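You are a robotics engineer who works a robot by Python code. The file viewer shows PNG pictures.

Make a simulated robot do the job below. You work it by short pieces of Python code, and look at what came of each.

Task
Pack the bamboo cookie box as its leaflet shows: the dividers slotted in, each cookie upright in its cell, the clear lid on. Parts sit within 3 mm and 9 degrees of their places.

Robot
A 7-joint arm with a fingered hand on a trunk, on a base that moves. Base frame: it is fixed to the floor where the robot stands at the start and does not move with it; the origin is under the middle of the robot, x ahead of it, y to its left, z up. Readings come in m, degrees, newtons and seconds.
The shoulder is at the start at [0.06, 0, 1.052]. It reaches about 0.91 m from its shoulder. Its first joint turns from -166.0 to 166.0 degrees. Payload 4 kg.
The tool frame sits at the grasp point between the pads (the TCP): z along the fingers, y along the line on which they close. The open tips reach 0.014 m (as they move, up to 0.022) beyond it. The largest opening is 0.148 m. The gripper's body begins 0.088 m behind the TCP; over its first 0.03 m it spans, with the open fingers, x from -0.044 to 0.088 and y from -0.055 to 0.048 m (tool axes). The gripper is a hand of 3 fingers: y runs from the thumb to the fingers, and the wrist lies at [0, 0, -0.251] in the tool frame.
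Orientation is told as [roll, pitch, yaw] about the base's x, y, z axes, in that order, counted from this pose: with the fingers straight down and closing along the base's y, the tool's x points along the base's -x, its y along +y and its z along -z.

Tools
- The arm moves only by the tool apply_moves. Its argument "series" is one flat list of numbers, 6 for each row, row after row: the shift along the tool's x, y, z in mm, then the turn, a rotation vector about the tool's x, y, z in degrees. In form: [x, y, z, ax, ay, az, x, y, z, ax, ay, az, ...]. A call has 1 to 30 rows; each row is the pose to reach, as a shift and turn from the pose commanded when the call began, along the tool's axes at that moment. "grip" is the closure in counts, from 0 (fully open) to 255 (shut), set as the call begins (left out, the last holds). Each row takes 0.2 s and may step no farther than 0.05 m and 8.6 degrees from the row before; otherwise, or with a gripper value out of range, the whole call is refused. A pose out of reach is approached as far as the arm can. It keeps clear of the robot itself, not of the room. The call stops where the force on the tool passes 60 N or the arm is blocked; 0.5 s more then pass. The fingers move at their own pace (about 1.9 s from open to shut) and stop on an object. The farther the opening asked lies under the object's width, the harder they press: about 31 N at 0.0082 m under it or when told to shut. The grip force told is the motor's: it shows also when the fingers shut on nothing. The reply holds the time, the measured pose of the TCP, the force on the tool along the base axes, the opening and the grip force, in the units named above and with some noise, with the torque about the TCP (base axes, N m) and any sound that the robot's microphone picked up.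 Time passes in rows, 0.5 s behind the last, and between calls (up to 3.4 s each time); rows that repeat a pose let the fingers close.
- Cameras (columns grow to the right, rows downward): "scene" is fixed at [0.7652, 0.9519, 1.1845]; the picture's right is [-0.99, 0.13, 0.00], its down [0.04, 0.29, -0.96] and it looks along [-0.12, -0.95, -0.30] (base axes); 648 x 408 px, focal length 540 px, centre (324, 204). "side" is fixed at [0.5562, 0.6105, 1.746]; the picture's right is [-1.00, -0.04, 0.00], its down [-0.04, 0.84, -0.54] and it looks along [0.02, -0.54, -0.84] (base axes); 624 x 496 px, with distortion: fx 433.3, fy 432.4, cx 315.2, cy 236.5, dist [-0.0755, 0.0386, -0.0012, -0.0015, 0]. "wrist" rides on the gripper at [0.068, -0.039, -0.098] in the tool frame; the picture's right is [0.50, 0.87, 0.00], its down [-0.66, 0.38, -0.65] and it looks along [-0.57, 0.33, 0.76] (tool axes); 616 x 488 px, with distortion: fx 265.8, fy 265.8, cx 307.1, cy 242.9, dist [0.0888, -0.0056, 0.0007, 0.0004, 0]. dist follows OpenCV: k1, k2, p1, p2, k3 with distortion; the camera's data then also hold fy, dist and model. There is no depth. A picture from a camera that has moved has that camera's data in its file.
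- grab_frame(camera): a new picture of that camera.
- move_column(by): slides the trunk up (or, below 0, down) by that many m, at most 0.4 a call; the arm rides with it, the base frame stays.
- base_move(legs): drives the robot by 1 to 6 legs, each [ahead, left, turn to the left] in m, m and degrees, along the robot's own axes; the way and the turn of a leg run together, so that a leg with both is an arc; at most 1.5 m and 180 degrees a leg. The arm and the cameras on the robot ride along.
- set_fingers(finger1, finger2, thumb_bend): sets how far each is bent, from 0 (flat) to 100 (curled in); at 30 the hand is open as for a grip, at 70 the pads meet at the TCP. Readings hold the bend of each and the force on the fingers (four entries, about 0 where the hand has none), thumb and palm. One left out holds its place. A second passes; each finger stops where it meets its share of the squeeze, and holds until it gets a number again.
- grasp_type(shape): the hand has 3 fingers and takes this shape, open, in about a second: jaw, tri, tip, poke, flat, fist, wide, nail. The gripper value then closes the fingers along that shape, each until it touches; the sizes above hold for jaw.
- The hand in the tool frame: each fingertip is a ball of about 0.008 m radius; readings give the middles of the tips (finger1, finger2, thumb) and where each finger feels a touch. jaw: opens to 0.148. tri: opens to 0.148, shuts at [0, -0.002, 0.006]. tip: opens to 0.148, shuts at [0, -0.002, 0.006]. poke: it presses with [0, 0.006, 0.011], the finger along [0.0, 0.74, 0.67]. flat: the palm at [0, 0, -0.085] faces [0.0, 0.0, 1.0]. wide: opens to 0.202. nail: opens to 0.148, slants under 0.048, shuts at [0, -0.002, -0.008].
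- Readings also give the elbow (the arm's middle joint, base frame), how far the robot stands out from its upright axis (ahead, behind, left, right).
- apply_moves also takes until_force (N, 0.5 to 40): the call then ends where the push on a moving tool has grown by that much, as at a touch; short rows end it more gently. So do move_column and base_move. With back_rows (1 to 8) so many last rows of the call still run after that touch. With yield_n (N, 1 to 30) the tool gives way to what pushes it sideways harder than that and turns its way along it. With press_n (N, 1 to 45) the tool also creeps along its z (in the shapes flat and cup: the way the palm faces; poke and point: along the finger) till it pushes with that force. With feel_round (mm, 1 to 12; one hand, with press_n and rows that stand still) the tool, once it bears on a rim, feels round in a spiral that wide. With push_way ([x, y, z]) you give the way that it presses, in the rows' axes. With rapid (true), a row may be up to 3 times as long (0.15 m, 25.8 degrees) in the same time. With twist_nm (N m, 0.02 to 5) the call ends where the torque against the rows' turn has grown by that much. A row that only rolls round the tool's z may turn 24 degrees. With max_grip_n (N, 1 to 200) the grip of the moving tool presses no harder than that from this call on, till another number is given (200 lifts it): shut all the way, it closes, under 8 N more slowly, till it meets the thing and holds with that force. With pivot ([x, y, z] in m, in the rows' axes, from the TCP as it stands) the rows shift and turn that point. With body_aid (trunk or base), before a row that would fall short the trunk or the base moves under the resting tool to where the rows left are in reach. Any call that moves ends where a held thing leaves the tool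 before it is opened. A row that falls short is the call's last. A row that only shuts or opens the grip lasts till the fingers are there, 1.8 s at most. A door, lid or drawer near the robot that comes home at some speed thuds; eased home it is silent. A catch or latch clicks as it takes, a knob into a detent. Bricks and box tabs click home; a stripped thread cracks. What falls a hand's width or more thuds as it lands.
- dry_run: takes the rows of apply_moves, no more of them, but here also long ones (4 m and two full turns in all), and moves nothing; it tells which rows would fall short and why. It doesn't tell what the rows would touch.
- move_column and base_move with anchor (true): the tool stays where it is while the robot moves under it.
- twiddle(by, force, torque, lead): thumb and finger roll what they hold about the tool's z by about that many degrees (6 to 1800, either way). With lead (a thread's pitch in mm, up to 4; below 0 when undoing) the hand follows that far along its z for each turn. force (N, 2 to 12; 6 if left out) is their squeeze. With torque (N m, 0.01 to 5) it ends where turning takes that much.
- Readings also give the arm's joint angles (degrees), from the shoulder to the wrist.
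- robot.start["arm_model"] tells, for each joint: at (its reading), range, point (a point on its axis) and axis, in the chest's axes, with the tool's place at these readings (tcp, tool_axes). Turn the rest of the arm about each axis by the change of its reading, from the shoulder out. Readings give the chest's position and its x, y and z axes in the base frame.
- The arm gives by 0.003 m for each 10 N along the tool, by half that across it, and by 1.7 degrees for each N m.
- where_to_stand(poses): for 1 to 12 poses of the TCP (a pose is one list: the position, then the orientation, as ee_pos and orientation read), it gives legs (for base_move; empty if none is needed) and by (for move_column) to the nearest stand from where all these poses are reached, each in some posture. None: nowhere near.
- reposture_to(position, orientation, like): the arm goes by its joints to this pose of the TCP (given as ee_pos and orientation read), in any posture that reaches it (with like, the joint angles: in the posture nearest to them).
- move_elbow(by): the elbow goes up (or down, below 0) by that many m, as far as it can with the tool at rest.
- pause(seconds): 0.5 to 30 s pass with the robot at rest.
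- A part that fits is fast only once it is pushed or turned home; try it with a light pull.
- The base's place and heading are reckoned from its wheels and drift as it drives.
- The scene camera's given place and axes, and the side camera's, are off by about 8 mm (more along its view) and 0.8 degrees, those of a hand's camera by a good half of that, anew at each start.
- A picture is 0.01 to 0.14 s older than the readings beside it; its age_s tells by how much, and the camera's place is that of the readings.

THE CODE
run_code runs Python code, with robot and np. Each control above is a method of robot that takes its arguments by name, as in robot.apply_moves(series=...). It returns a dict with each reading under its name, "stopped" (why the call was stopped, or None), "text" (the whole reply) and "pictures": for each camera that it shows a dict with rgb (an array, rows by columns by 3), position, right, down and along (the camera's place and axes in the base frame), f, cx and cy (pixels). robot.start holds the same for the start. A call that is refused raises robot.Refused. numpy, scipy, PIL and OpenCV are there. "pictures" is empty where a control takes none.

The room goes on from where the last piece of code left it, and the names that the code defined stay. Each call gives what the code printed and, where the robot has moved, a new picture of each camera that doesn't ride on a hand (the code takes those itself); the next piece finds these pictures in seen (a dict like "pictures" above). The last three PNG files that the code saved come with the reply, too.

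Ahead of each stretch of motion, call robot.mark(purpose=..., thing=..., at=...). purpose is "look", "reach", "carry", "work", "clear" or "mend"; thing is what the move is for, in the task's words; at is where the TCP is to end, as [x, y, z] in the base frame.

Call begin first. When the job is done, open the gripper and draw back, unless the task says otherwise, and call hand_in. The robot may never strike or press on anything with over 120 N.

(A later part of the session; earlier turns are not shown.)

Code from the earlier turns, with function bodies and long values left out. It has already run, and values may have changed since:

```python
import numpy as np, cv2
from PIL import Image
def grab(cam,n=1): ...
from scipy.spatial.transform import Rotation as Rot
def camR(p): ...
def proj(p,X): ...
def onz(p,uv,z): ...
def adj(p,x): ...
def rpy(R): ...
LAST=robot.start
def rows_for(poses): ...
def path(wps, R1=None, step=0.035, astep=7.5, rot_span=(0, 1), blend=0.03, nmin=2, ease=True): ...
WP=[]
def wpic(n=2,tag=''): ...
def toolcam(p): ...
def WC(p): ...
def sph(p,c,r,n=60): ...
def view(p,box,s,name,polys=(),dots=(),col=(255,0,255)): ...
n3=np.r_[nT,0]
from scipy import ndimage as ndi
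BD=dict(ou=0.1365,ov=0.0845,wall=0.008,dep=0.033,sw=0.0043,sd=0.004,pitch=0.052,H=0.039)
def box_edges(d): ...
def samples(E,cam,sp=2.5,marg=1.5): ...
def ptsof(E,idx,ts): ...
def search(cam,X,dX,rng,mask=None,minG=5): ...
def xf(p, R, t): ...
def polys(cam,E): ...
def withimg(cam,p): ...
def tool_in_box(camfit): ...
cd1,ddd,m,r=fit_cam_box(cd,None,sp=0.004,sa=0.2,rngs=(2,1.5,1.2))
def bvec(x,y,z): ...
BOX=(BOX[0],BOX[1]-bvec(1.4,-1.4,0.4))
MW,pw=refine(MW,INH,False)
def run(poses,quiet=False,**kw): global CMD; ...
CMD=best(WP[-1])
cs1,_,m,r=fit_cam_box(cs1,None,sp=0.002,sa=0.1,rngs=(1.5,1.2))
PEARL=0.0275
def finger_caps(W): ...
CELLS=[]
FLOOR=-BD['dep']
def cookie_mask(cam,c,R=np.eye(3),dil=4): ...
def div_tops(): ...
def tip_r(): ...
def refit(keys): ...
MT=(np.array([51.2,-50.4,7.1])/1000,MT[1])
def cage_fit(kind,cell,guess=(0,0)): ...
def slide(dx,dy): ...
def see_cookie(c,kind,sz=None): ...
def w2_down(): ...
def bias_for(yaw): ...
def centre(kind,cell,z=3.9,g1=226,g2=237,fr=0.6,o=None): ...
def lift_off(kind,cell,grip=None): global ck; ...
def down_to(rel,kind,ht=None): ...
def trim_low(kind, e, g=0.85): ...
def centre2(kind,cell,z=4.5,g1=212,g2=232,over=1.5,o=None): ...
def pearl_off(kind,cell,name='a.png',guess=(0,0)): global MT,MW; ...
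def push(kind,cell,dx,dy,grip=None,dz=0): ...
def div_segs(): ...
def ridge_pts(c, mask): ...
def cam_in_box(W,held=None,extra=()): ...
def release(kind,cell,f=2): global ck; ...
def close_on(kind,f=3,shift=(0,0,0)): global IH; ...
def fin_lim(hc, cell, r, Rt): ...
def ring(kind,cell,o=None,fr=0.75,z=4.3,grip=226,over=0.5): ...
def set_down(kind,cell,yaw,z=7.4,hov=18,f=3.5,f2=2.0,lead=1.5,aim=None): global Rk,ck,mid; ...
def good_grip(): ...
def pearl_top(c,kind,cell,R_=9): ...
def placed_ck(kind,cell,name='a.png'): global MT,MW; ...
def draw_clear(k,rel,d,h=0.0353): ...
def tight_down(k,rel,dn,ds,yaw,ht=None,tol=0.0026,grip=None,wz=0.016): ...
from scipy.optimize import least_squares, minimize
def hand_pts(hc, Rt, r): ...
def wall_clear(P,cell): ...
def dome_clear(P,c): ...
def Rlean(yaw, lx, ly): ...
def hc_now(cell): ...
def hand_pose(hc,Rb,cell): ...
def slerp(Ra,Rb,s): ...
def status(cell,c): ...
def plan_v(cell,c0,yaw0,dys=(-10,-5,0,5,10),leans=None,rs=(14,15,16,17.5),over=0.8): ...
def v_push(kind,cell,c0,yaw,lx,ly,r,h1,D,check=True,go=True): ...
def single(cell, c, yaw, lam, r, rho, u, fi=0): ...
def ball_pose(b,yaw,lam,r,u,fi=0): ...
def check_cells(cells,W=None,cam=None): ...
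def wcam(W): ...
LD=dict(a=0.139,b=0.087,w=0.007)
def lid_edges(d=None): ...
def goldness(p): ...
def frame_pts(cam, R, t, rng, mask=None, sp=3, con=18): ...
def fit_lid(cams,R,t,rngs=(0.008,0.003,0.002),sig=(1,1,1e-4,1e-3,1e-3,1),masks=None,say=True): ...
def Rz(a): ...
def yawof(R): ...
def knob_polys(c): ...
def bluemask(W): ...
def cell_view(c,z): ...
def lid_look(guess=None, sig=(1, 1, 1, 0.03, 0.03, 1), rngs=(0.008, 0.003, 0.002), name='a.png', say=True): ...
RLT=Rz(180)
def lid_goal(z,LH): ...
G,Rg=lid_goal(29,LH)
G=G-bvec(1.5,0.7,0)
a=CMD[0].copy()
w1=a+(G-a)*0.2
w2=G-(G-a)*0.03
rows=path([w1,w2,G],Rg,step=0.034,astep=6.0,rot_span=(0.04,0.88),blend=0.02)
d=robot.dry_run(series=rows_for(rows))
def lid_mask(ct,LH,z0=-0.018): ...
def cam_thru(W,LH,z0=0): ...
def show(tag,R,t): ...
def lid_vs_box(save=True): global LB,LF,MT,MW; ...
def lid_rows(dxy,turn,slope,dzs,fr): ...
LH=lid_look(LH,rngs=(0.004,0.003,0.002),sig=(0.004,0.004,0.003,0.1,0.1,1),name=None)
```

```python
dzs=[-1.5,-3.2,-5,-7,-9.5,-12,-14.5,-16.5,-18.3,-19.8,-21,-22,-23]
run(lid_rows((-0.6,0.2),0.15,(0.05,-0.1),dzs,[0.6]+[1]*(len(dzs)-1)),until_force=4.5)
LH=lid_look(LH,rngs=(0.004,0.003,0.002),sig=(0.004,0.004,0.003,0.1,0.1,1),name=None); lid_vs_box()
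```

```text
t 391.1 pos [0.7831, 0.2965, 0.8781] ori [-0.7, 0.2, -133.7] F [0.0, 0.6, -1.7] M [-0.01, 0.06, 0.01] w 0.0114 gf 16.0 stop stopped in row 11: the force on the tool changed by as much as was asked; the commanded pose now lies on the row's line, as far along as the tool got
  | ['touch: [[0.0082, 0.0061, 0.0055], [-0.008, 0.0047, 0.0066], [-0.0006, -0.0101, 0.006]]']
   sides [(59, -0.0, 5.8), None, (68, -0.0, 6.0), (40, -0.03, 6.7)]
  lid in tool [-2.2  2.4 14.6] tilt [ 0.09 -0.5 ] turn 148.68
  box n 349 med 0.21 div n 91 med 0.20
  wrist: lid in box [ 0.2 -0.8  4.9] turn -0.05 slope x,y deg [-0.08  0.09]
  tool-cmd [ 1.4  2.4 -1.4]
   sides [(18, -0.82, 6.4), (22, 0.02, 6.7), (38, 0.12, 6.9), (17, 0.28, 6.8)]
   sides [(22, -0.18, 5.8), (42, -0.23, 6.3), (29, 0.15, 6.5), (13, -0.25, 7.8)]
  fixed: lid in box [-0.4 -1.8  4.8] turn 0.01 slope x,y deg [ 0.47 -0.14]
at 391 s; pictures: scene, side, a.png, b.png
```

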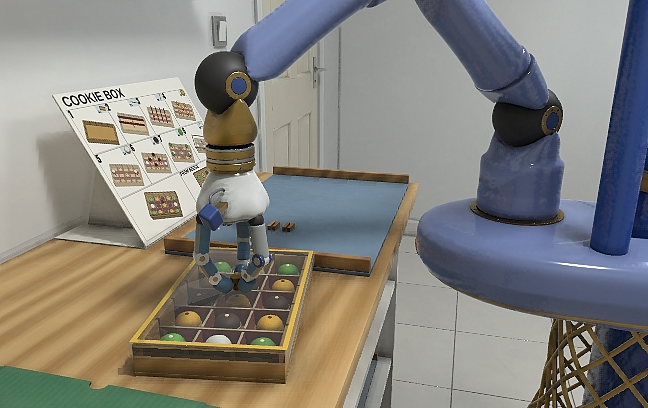

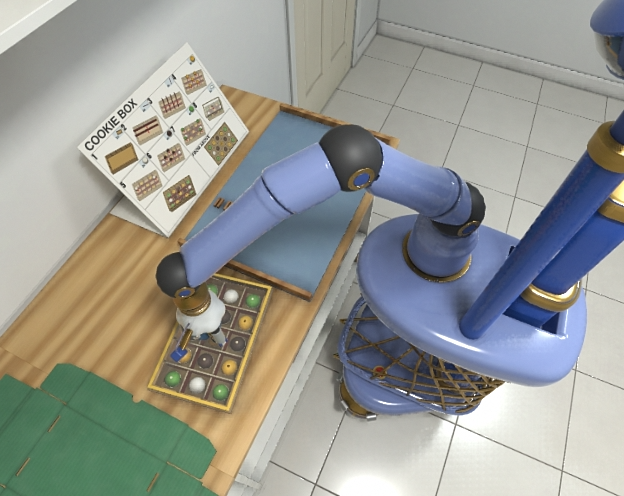

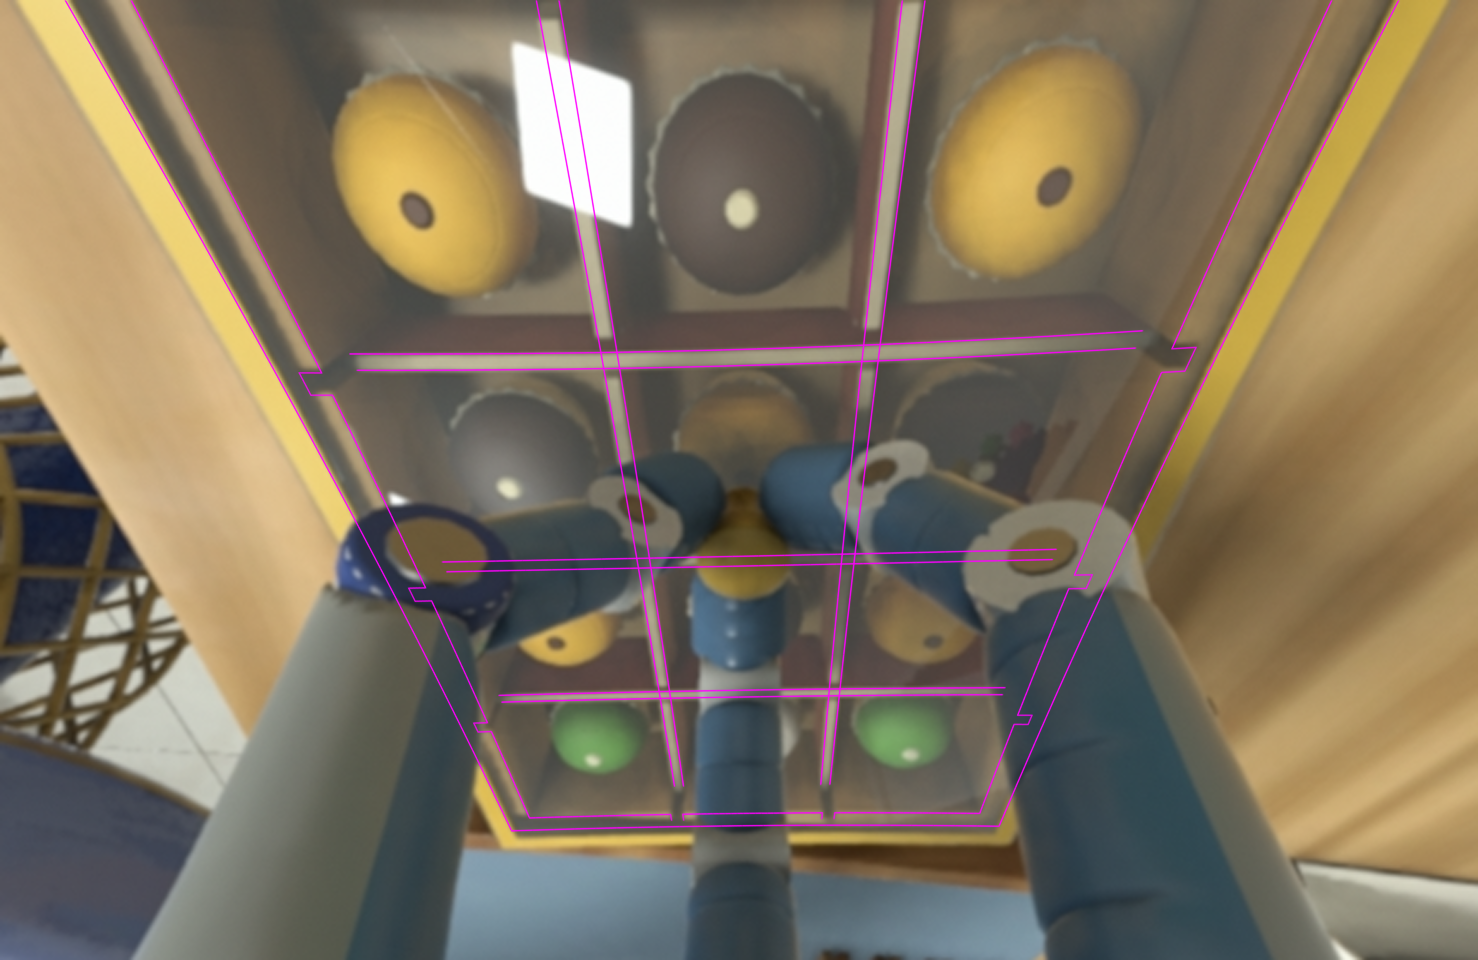

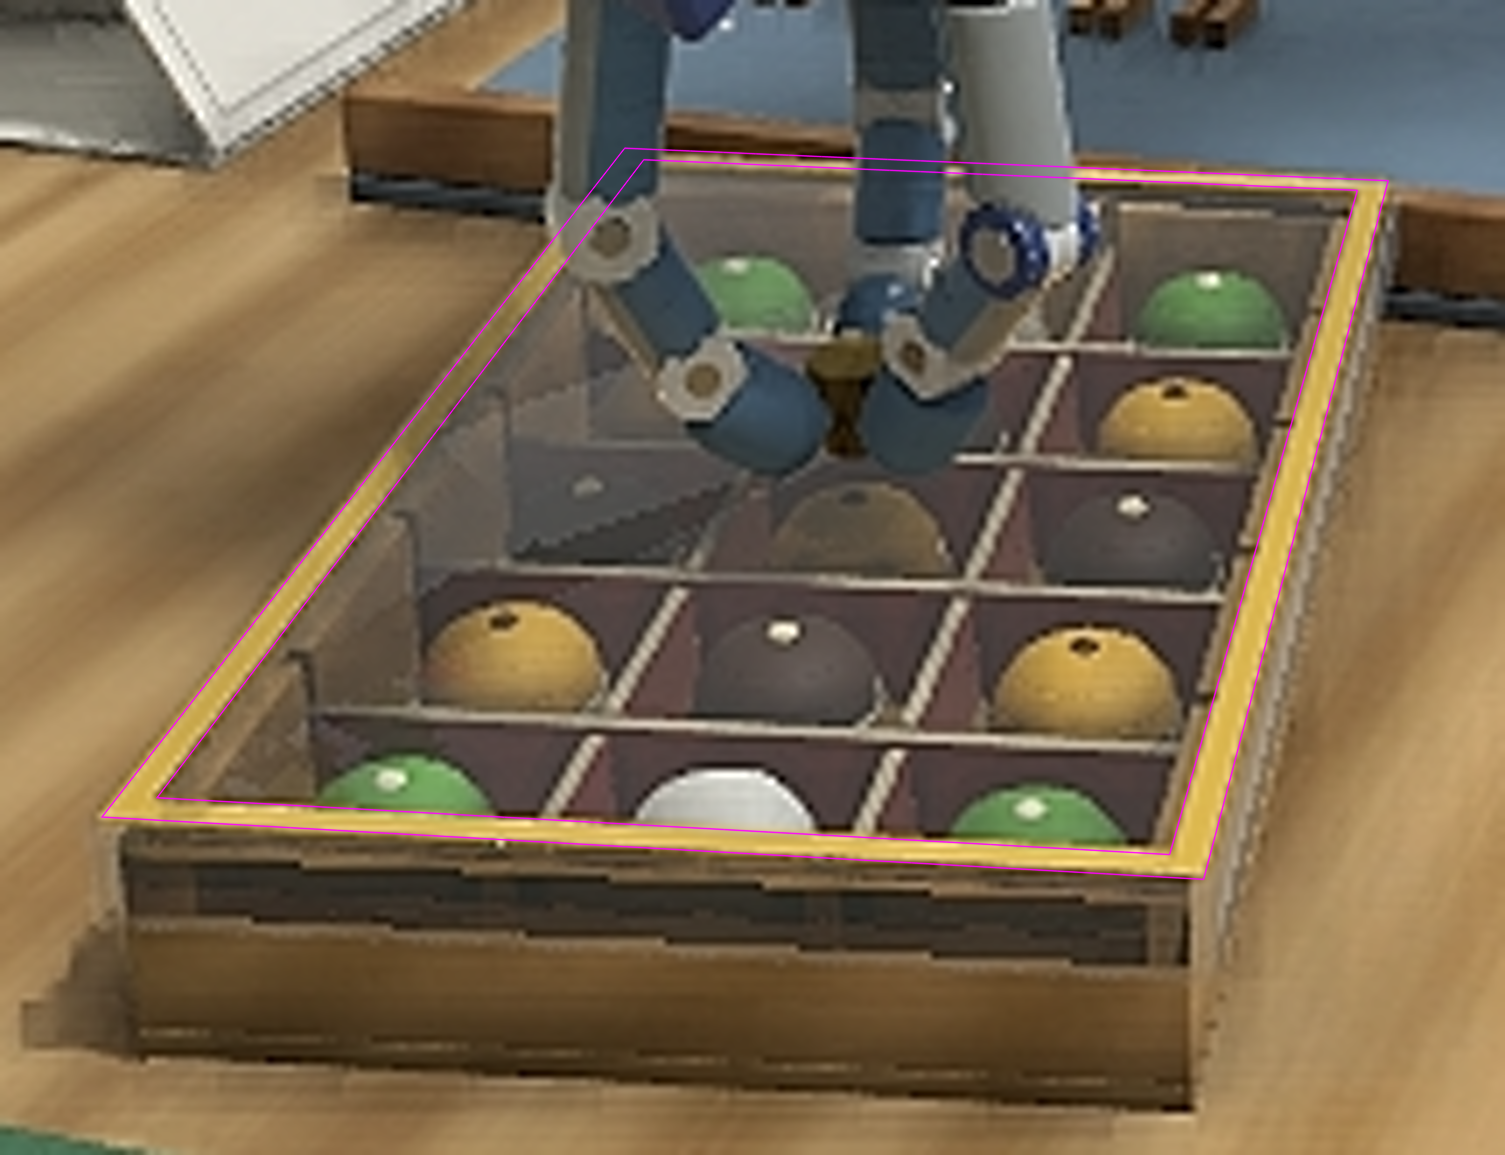

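```python
robot.mark(purpose='work',thing='clear lid',at=(CMD[0]-[0,0,0.003]).tolist())
rows=lid_rows((0,1.0),0,(0,0),[-0.3,-1,-1.6]+[-1.6]*4,[0.7]+[1]*6)
run(rows,press_n=14)
LH=lid_look(LH,rngs=(0.004,0.003,0.002),sig=(0.004,0.004,0.003,0.1,0.1,1),name=None); lid_vs_box()
```

```text
t 392.7 pos [0.7831, 0.2966, 0.8778] ori [-0.6, 0.3, -133.7] F [-0.8, -0.2, 11.9] M [-0.1, 0.05, 0.0] w 0.0115 gf 16.0 stop None
  | ['mean force: [-0.81, -0.21, 13.11]', 'touch: [[0.0083, 0.0057, 0.0075], [-0.0073, 0.0055, 0.008], [-0.0008, -0.0096, 0.0081]]']
   sides [(61, 0.0, 5.8), None, (68, -0.0, 6.0), (40, 0.02, 6.7)]
  lid in tool [-2.2  2.4 14.4] tilt [ 0.27 -0.42] turn 148.69
  box n 343 med 0.21 div n 91 med 0.20
  wrist: lid in box [ 0.4 -0.7  4.9] turn -0.01 slope x,y deg [-0.17 -0.08]
  tool-cmd [ 1.4  2.3 -0.7]
   sides [(18, -0.76, 6.5), (22, 0.3, 6.7), (37, 0.11, 6.9), (16, -0.44, 7.0)]
   sides [(22, -0.23, 5.7), (42, -0.24, 6.3), (29, 0.2, 6.5), (15, 0.48, 7.6)]
  fixed: lid in box [-0.2 -1.7  4.4] turn 0.03 slope x,y deg [ 0.43 -0.1 ]
at 393 s; pictures: scene, side, a.png, b.png
```

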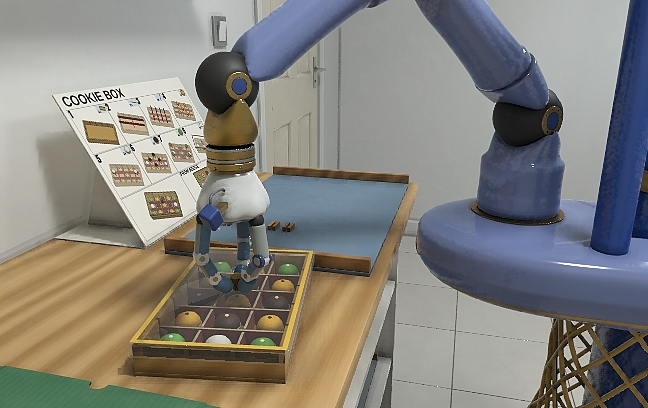

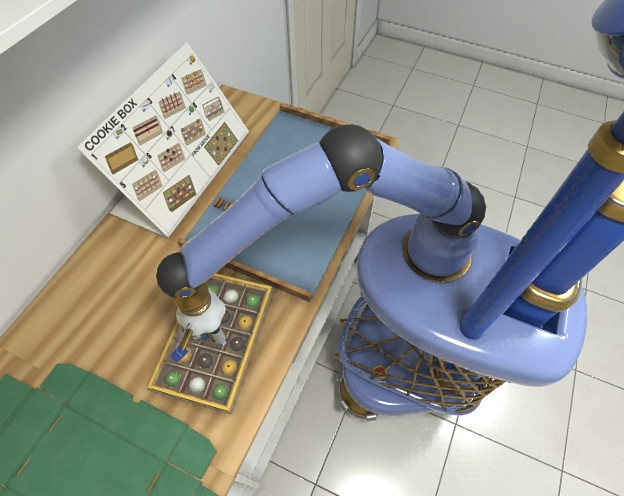

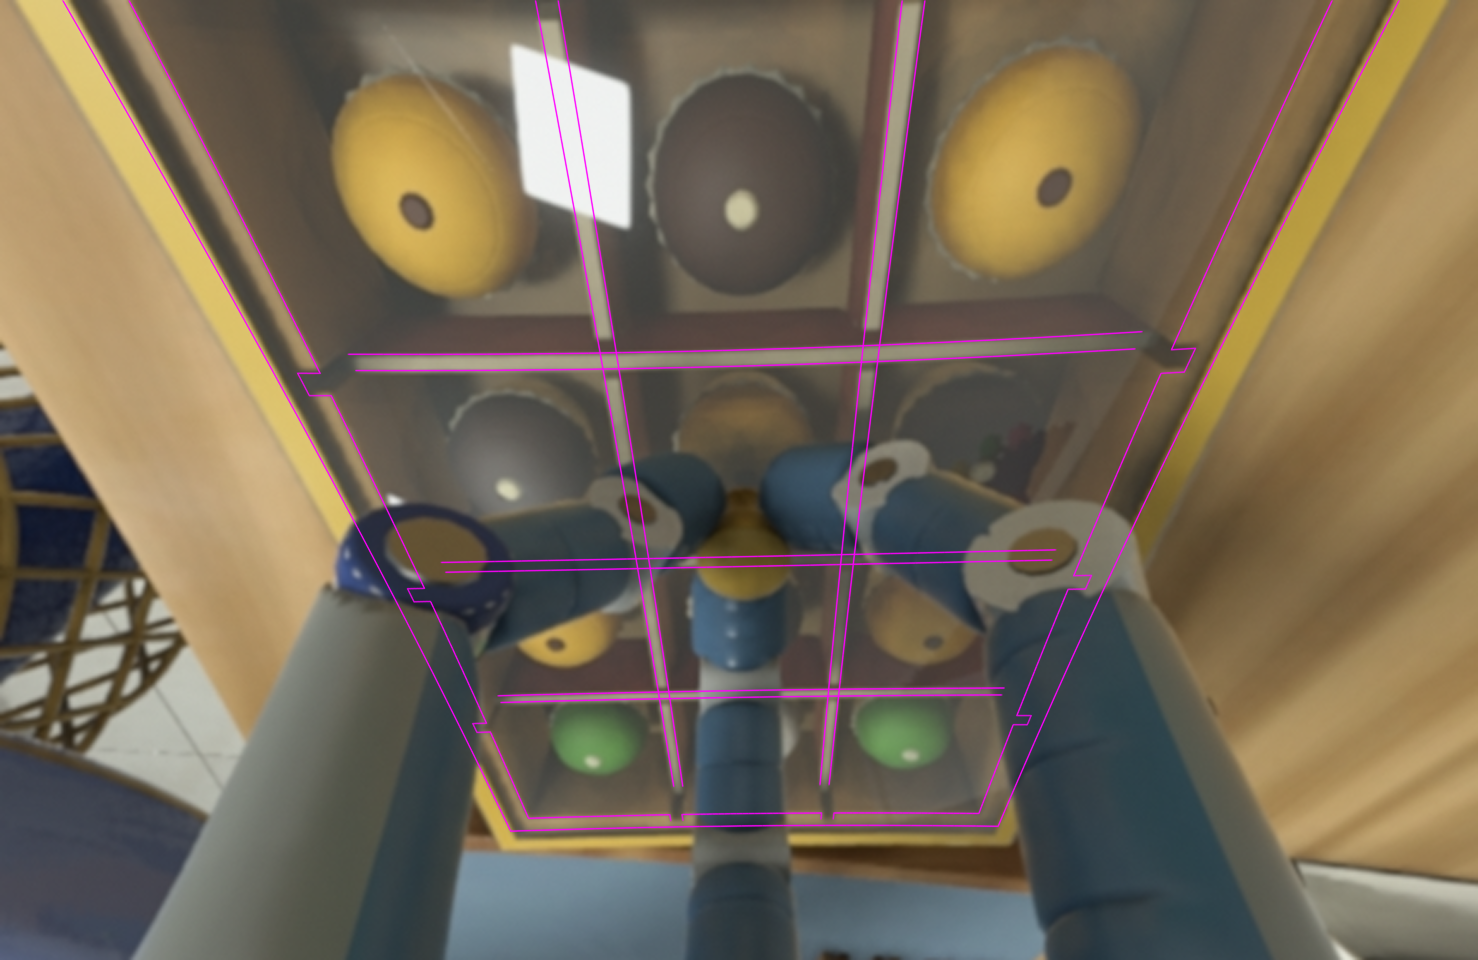

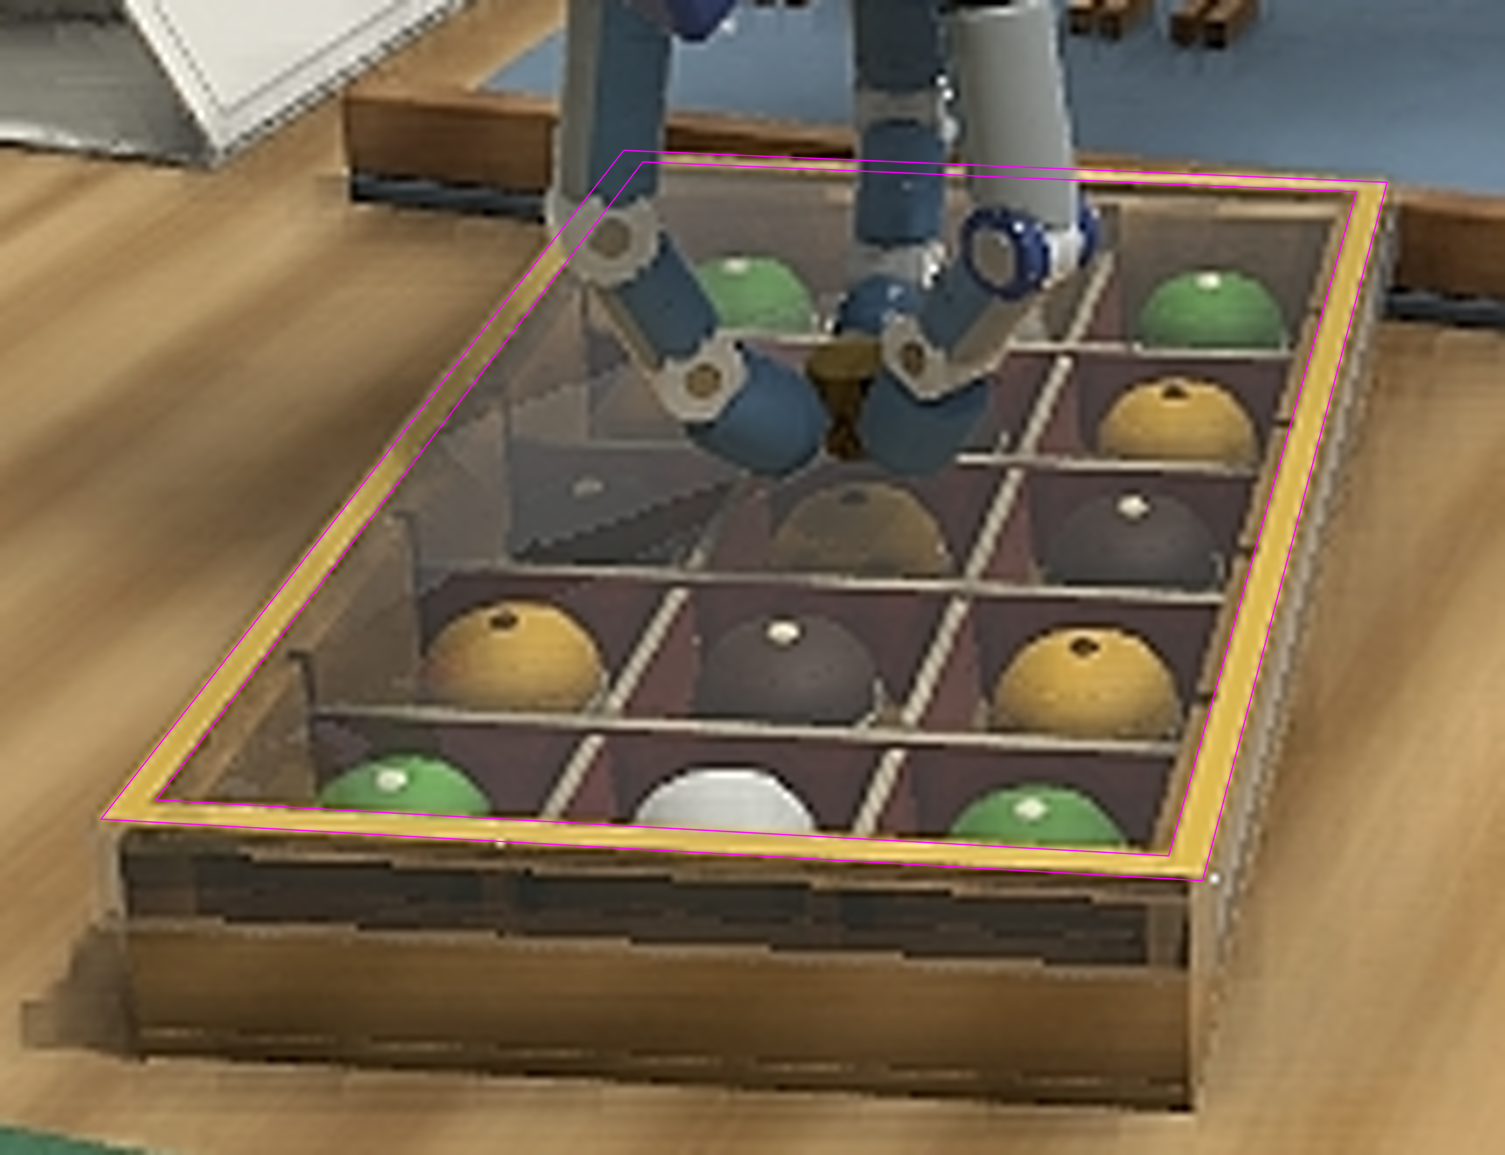

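```python
P0,Rc=CMD; E_=P0+[0,0,0.135]-n3*0.05
robot.mark(purpose='clear',thing='clear lid',at=E_.tolist())
rows=[(P0+[0,0,z/1000]-n3*b/1000,Rc) for z,b in[(1.5,0),(2.8,0),(3.5,0),(5,0),(11,0),(24,0),(44,2),(70,10),(96,23),(117,37),(130,46),(135,50)]]
run(rows,grip=0,max_grip_n=200); print(LAST['finger forces'],LAST['gripper_width'])
S=withimg(cd1,grab('side',6)); Sc=withimg(cs1,grab('scene',6))
LF=fit_lid([S,Sc],*LF,rngs=(0.004,0.003,0.002),sig=(1,1,1,.1,.1,1)); show('fixed',*LF)
W=wpic(4,'end'); c=xf(WC(W),*BOX); view(c,(0,0,616,420),2.3,'a.png',[])
view(Sc,(115,225,330,390),7,'b.png',[]); Image.fromarray(cell_view(S,FLOOR+PEARL)).save('c.png')
```

```text
t 395.5 pos [0.7362, 0.317, 1.0057] ori [-0.7, 0.4, -133.7] F [0.1, -0.4, 0.2] M [0.02, -0.01, -0.01] w 0.1473 gf 0.0 stop None
[0.1, 0.0, 0.0, 0.0, 0.0, 0.0] 0.1473
   sides [(15, -0.68, 6.5), (22, 0.21, 6.6), (32, 0.09, 7.0), (6, -0.57, 6.9)]
   sides [(23, -0.26, 5.8), (42, -0.22, 6.3), (29, 0.2, 6.5), (23, -0.03, 7.5)]
  fixed: lid in box [-0.2 -1.8  4.4] turn 0.01 slope x,y deg [ 0.4  -0.09]
at 396 s; pictures: scene, side, a.png, b.png, c.png
```

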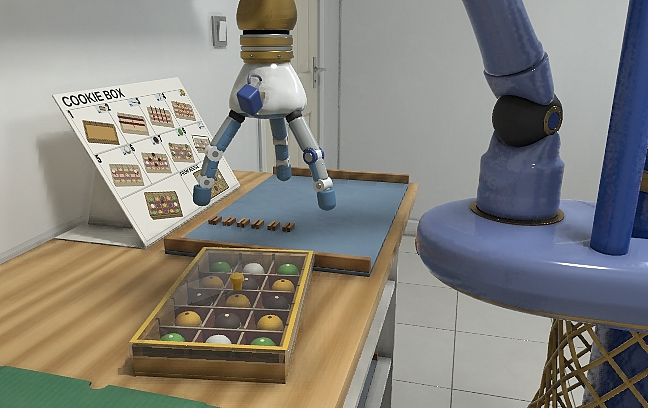

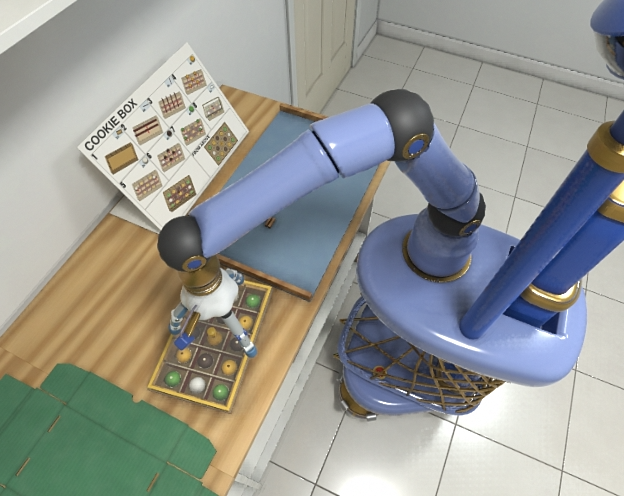

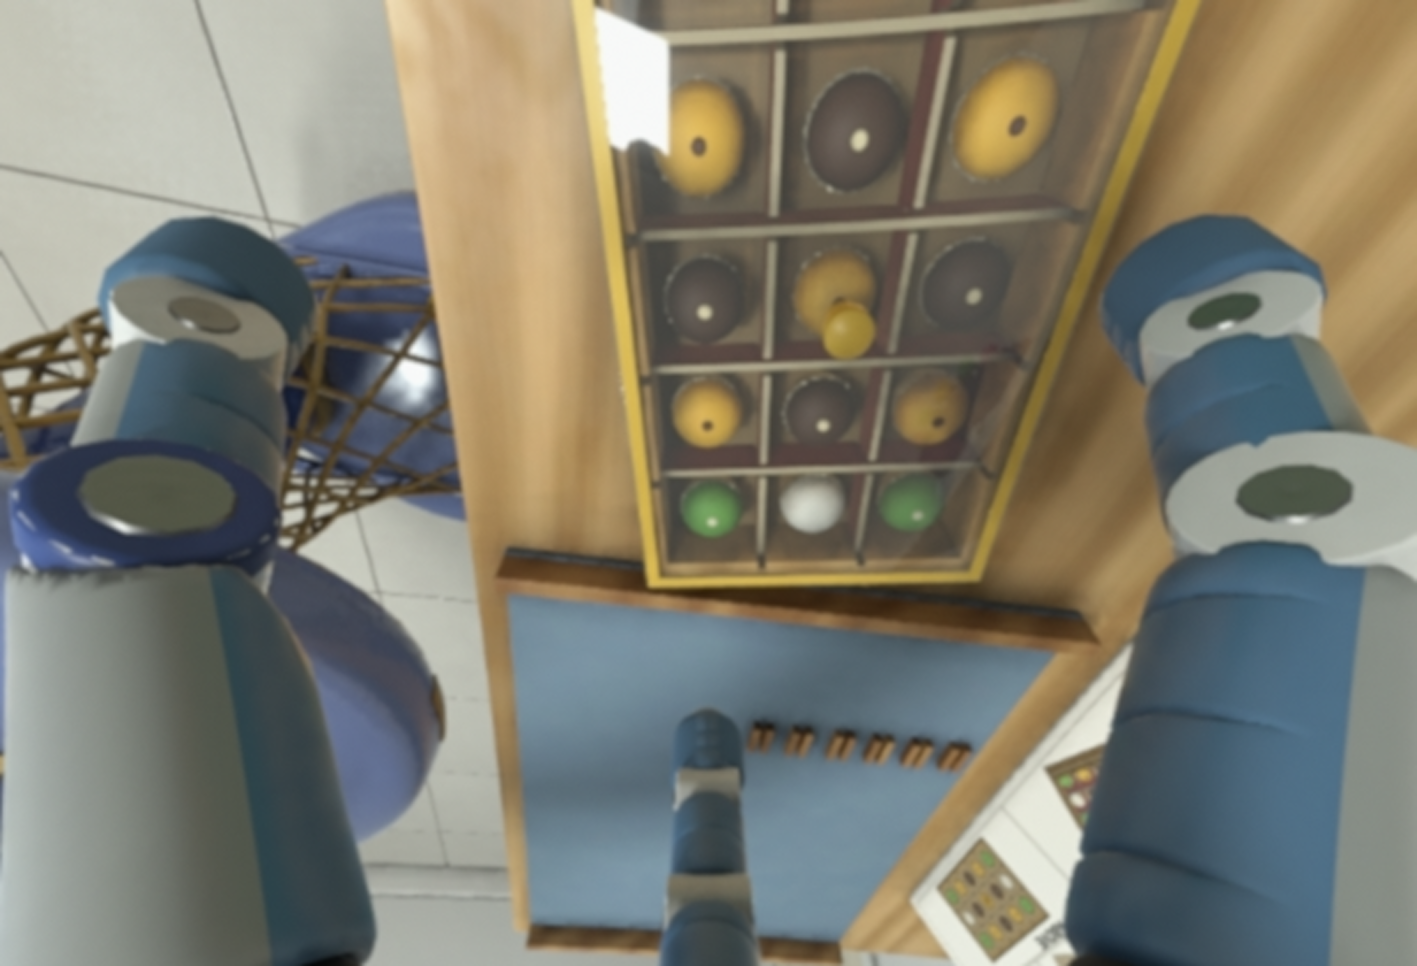

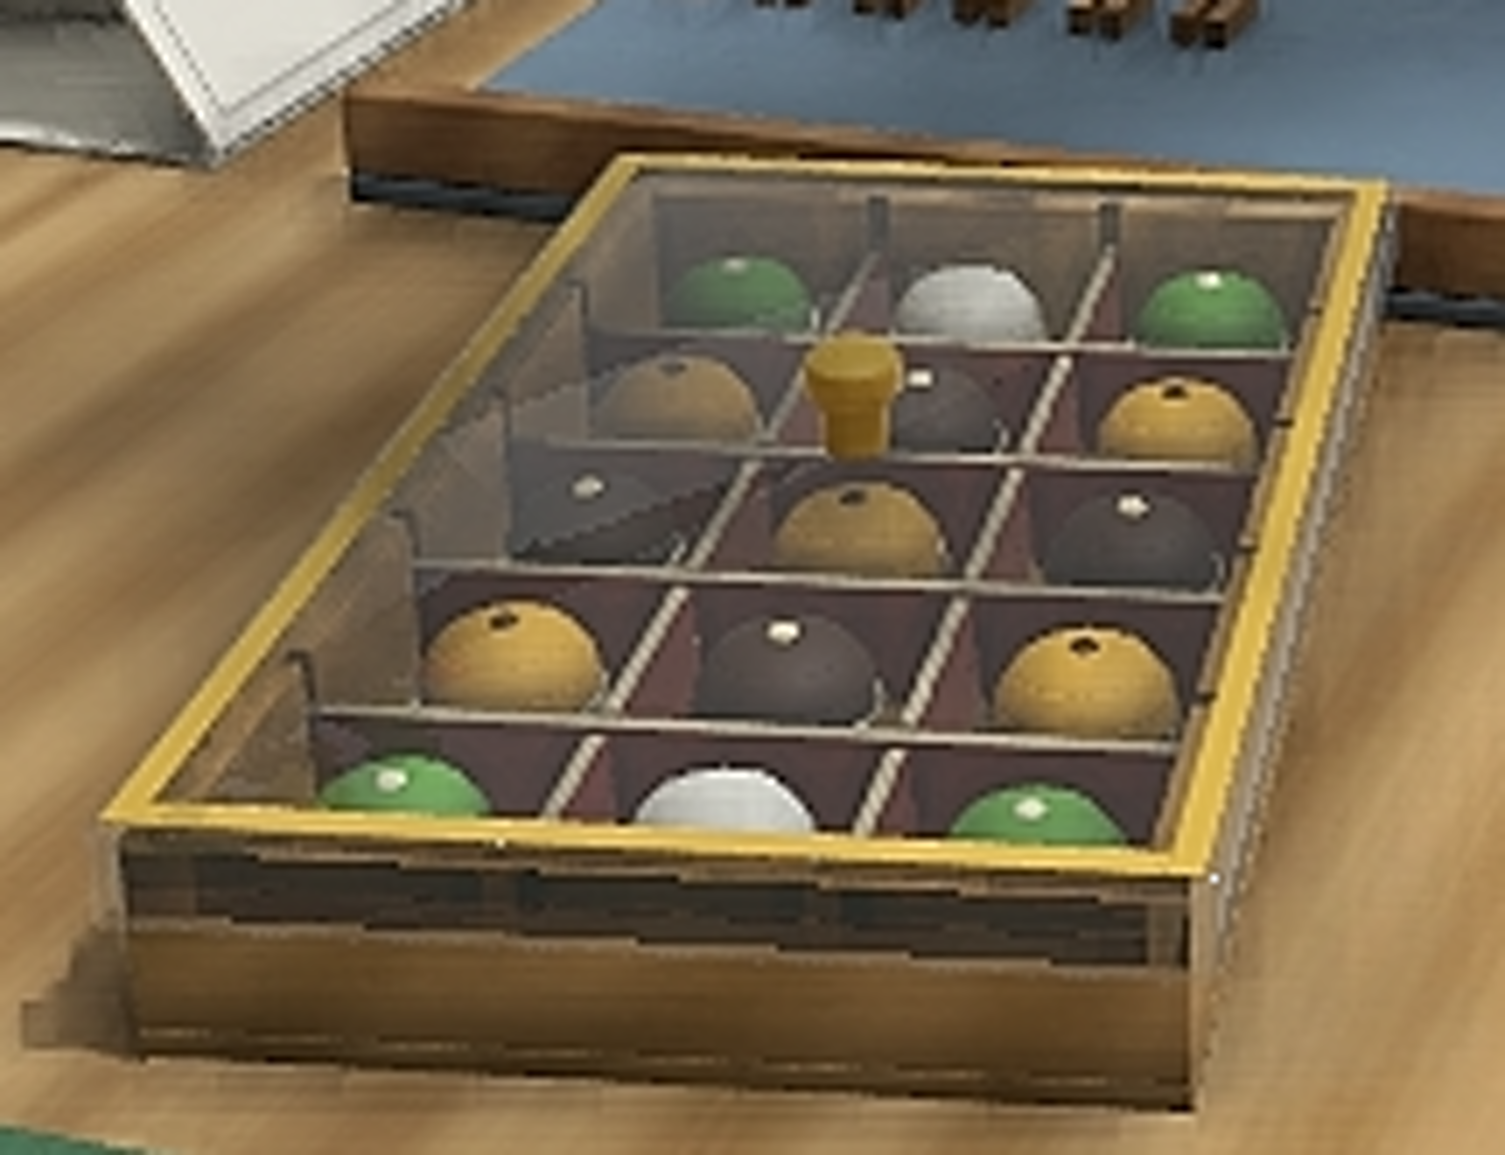

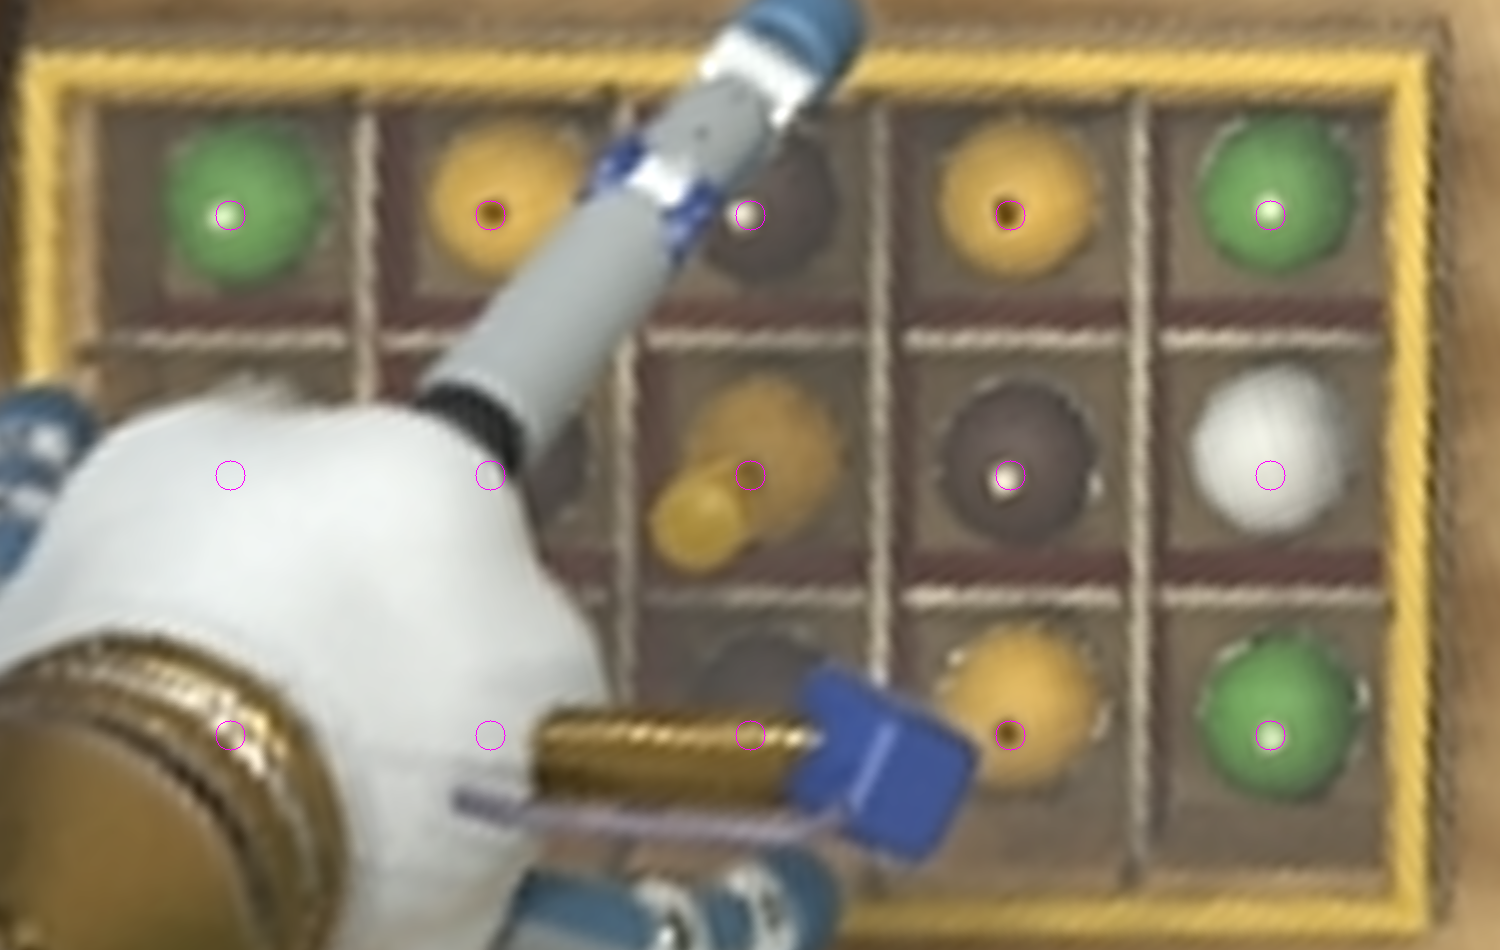

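Request:
hand_in()

```text
Handed in.
```

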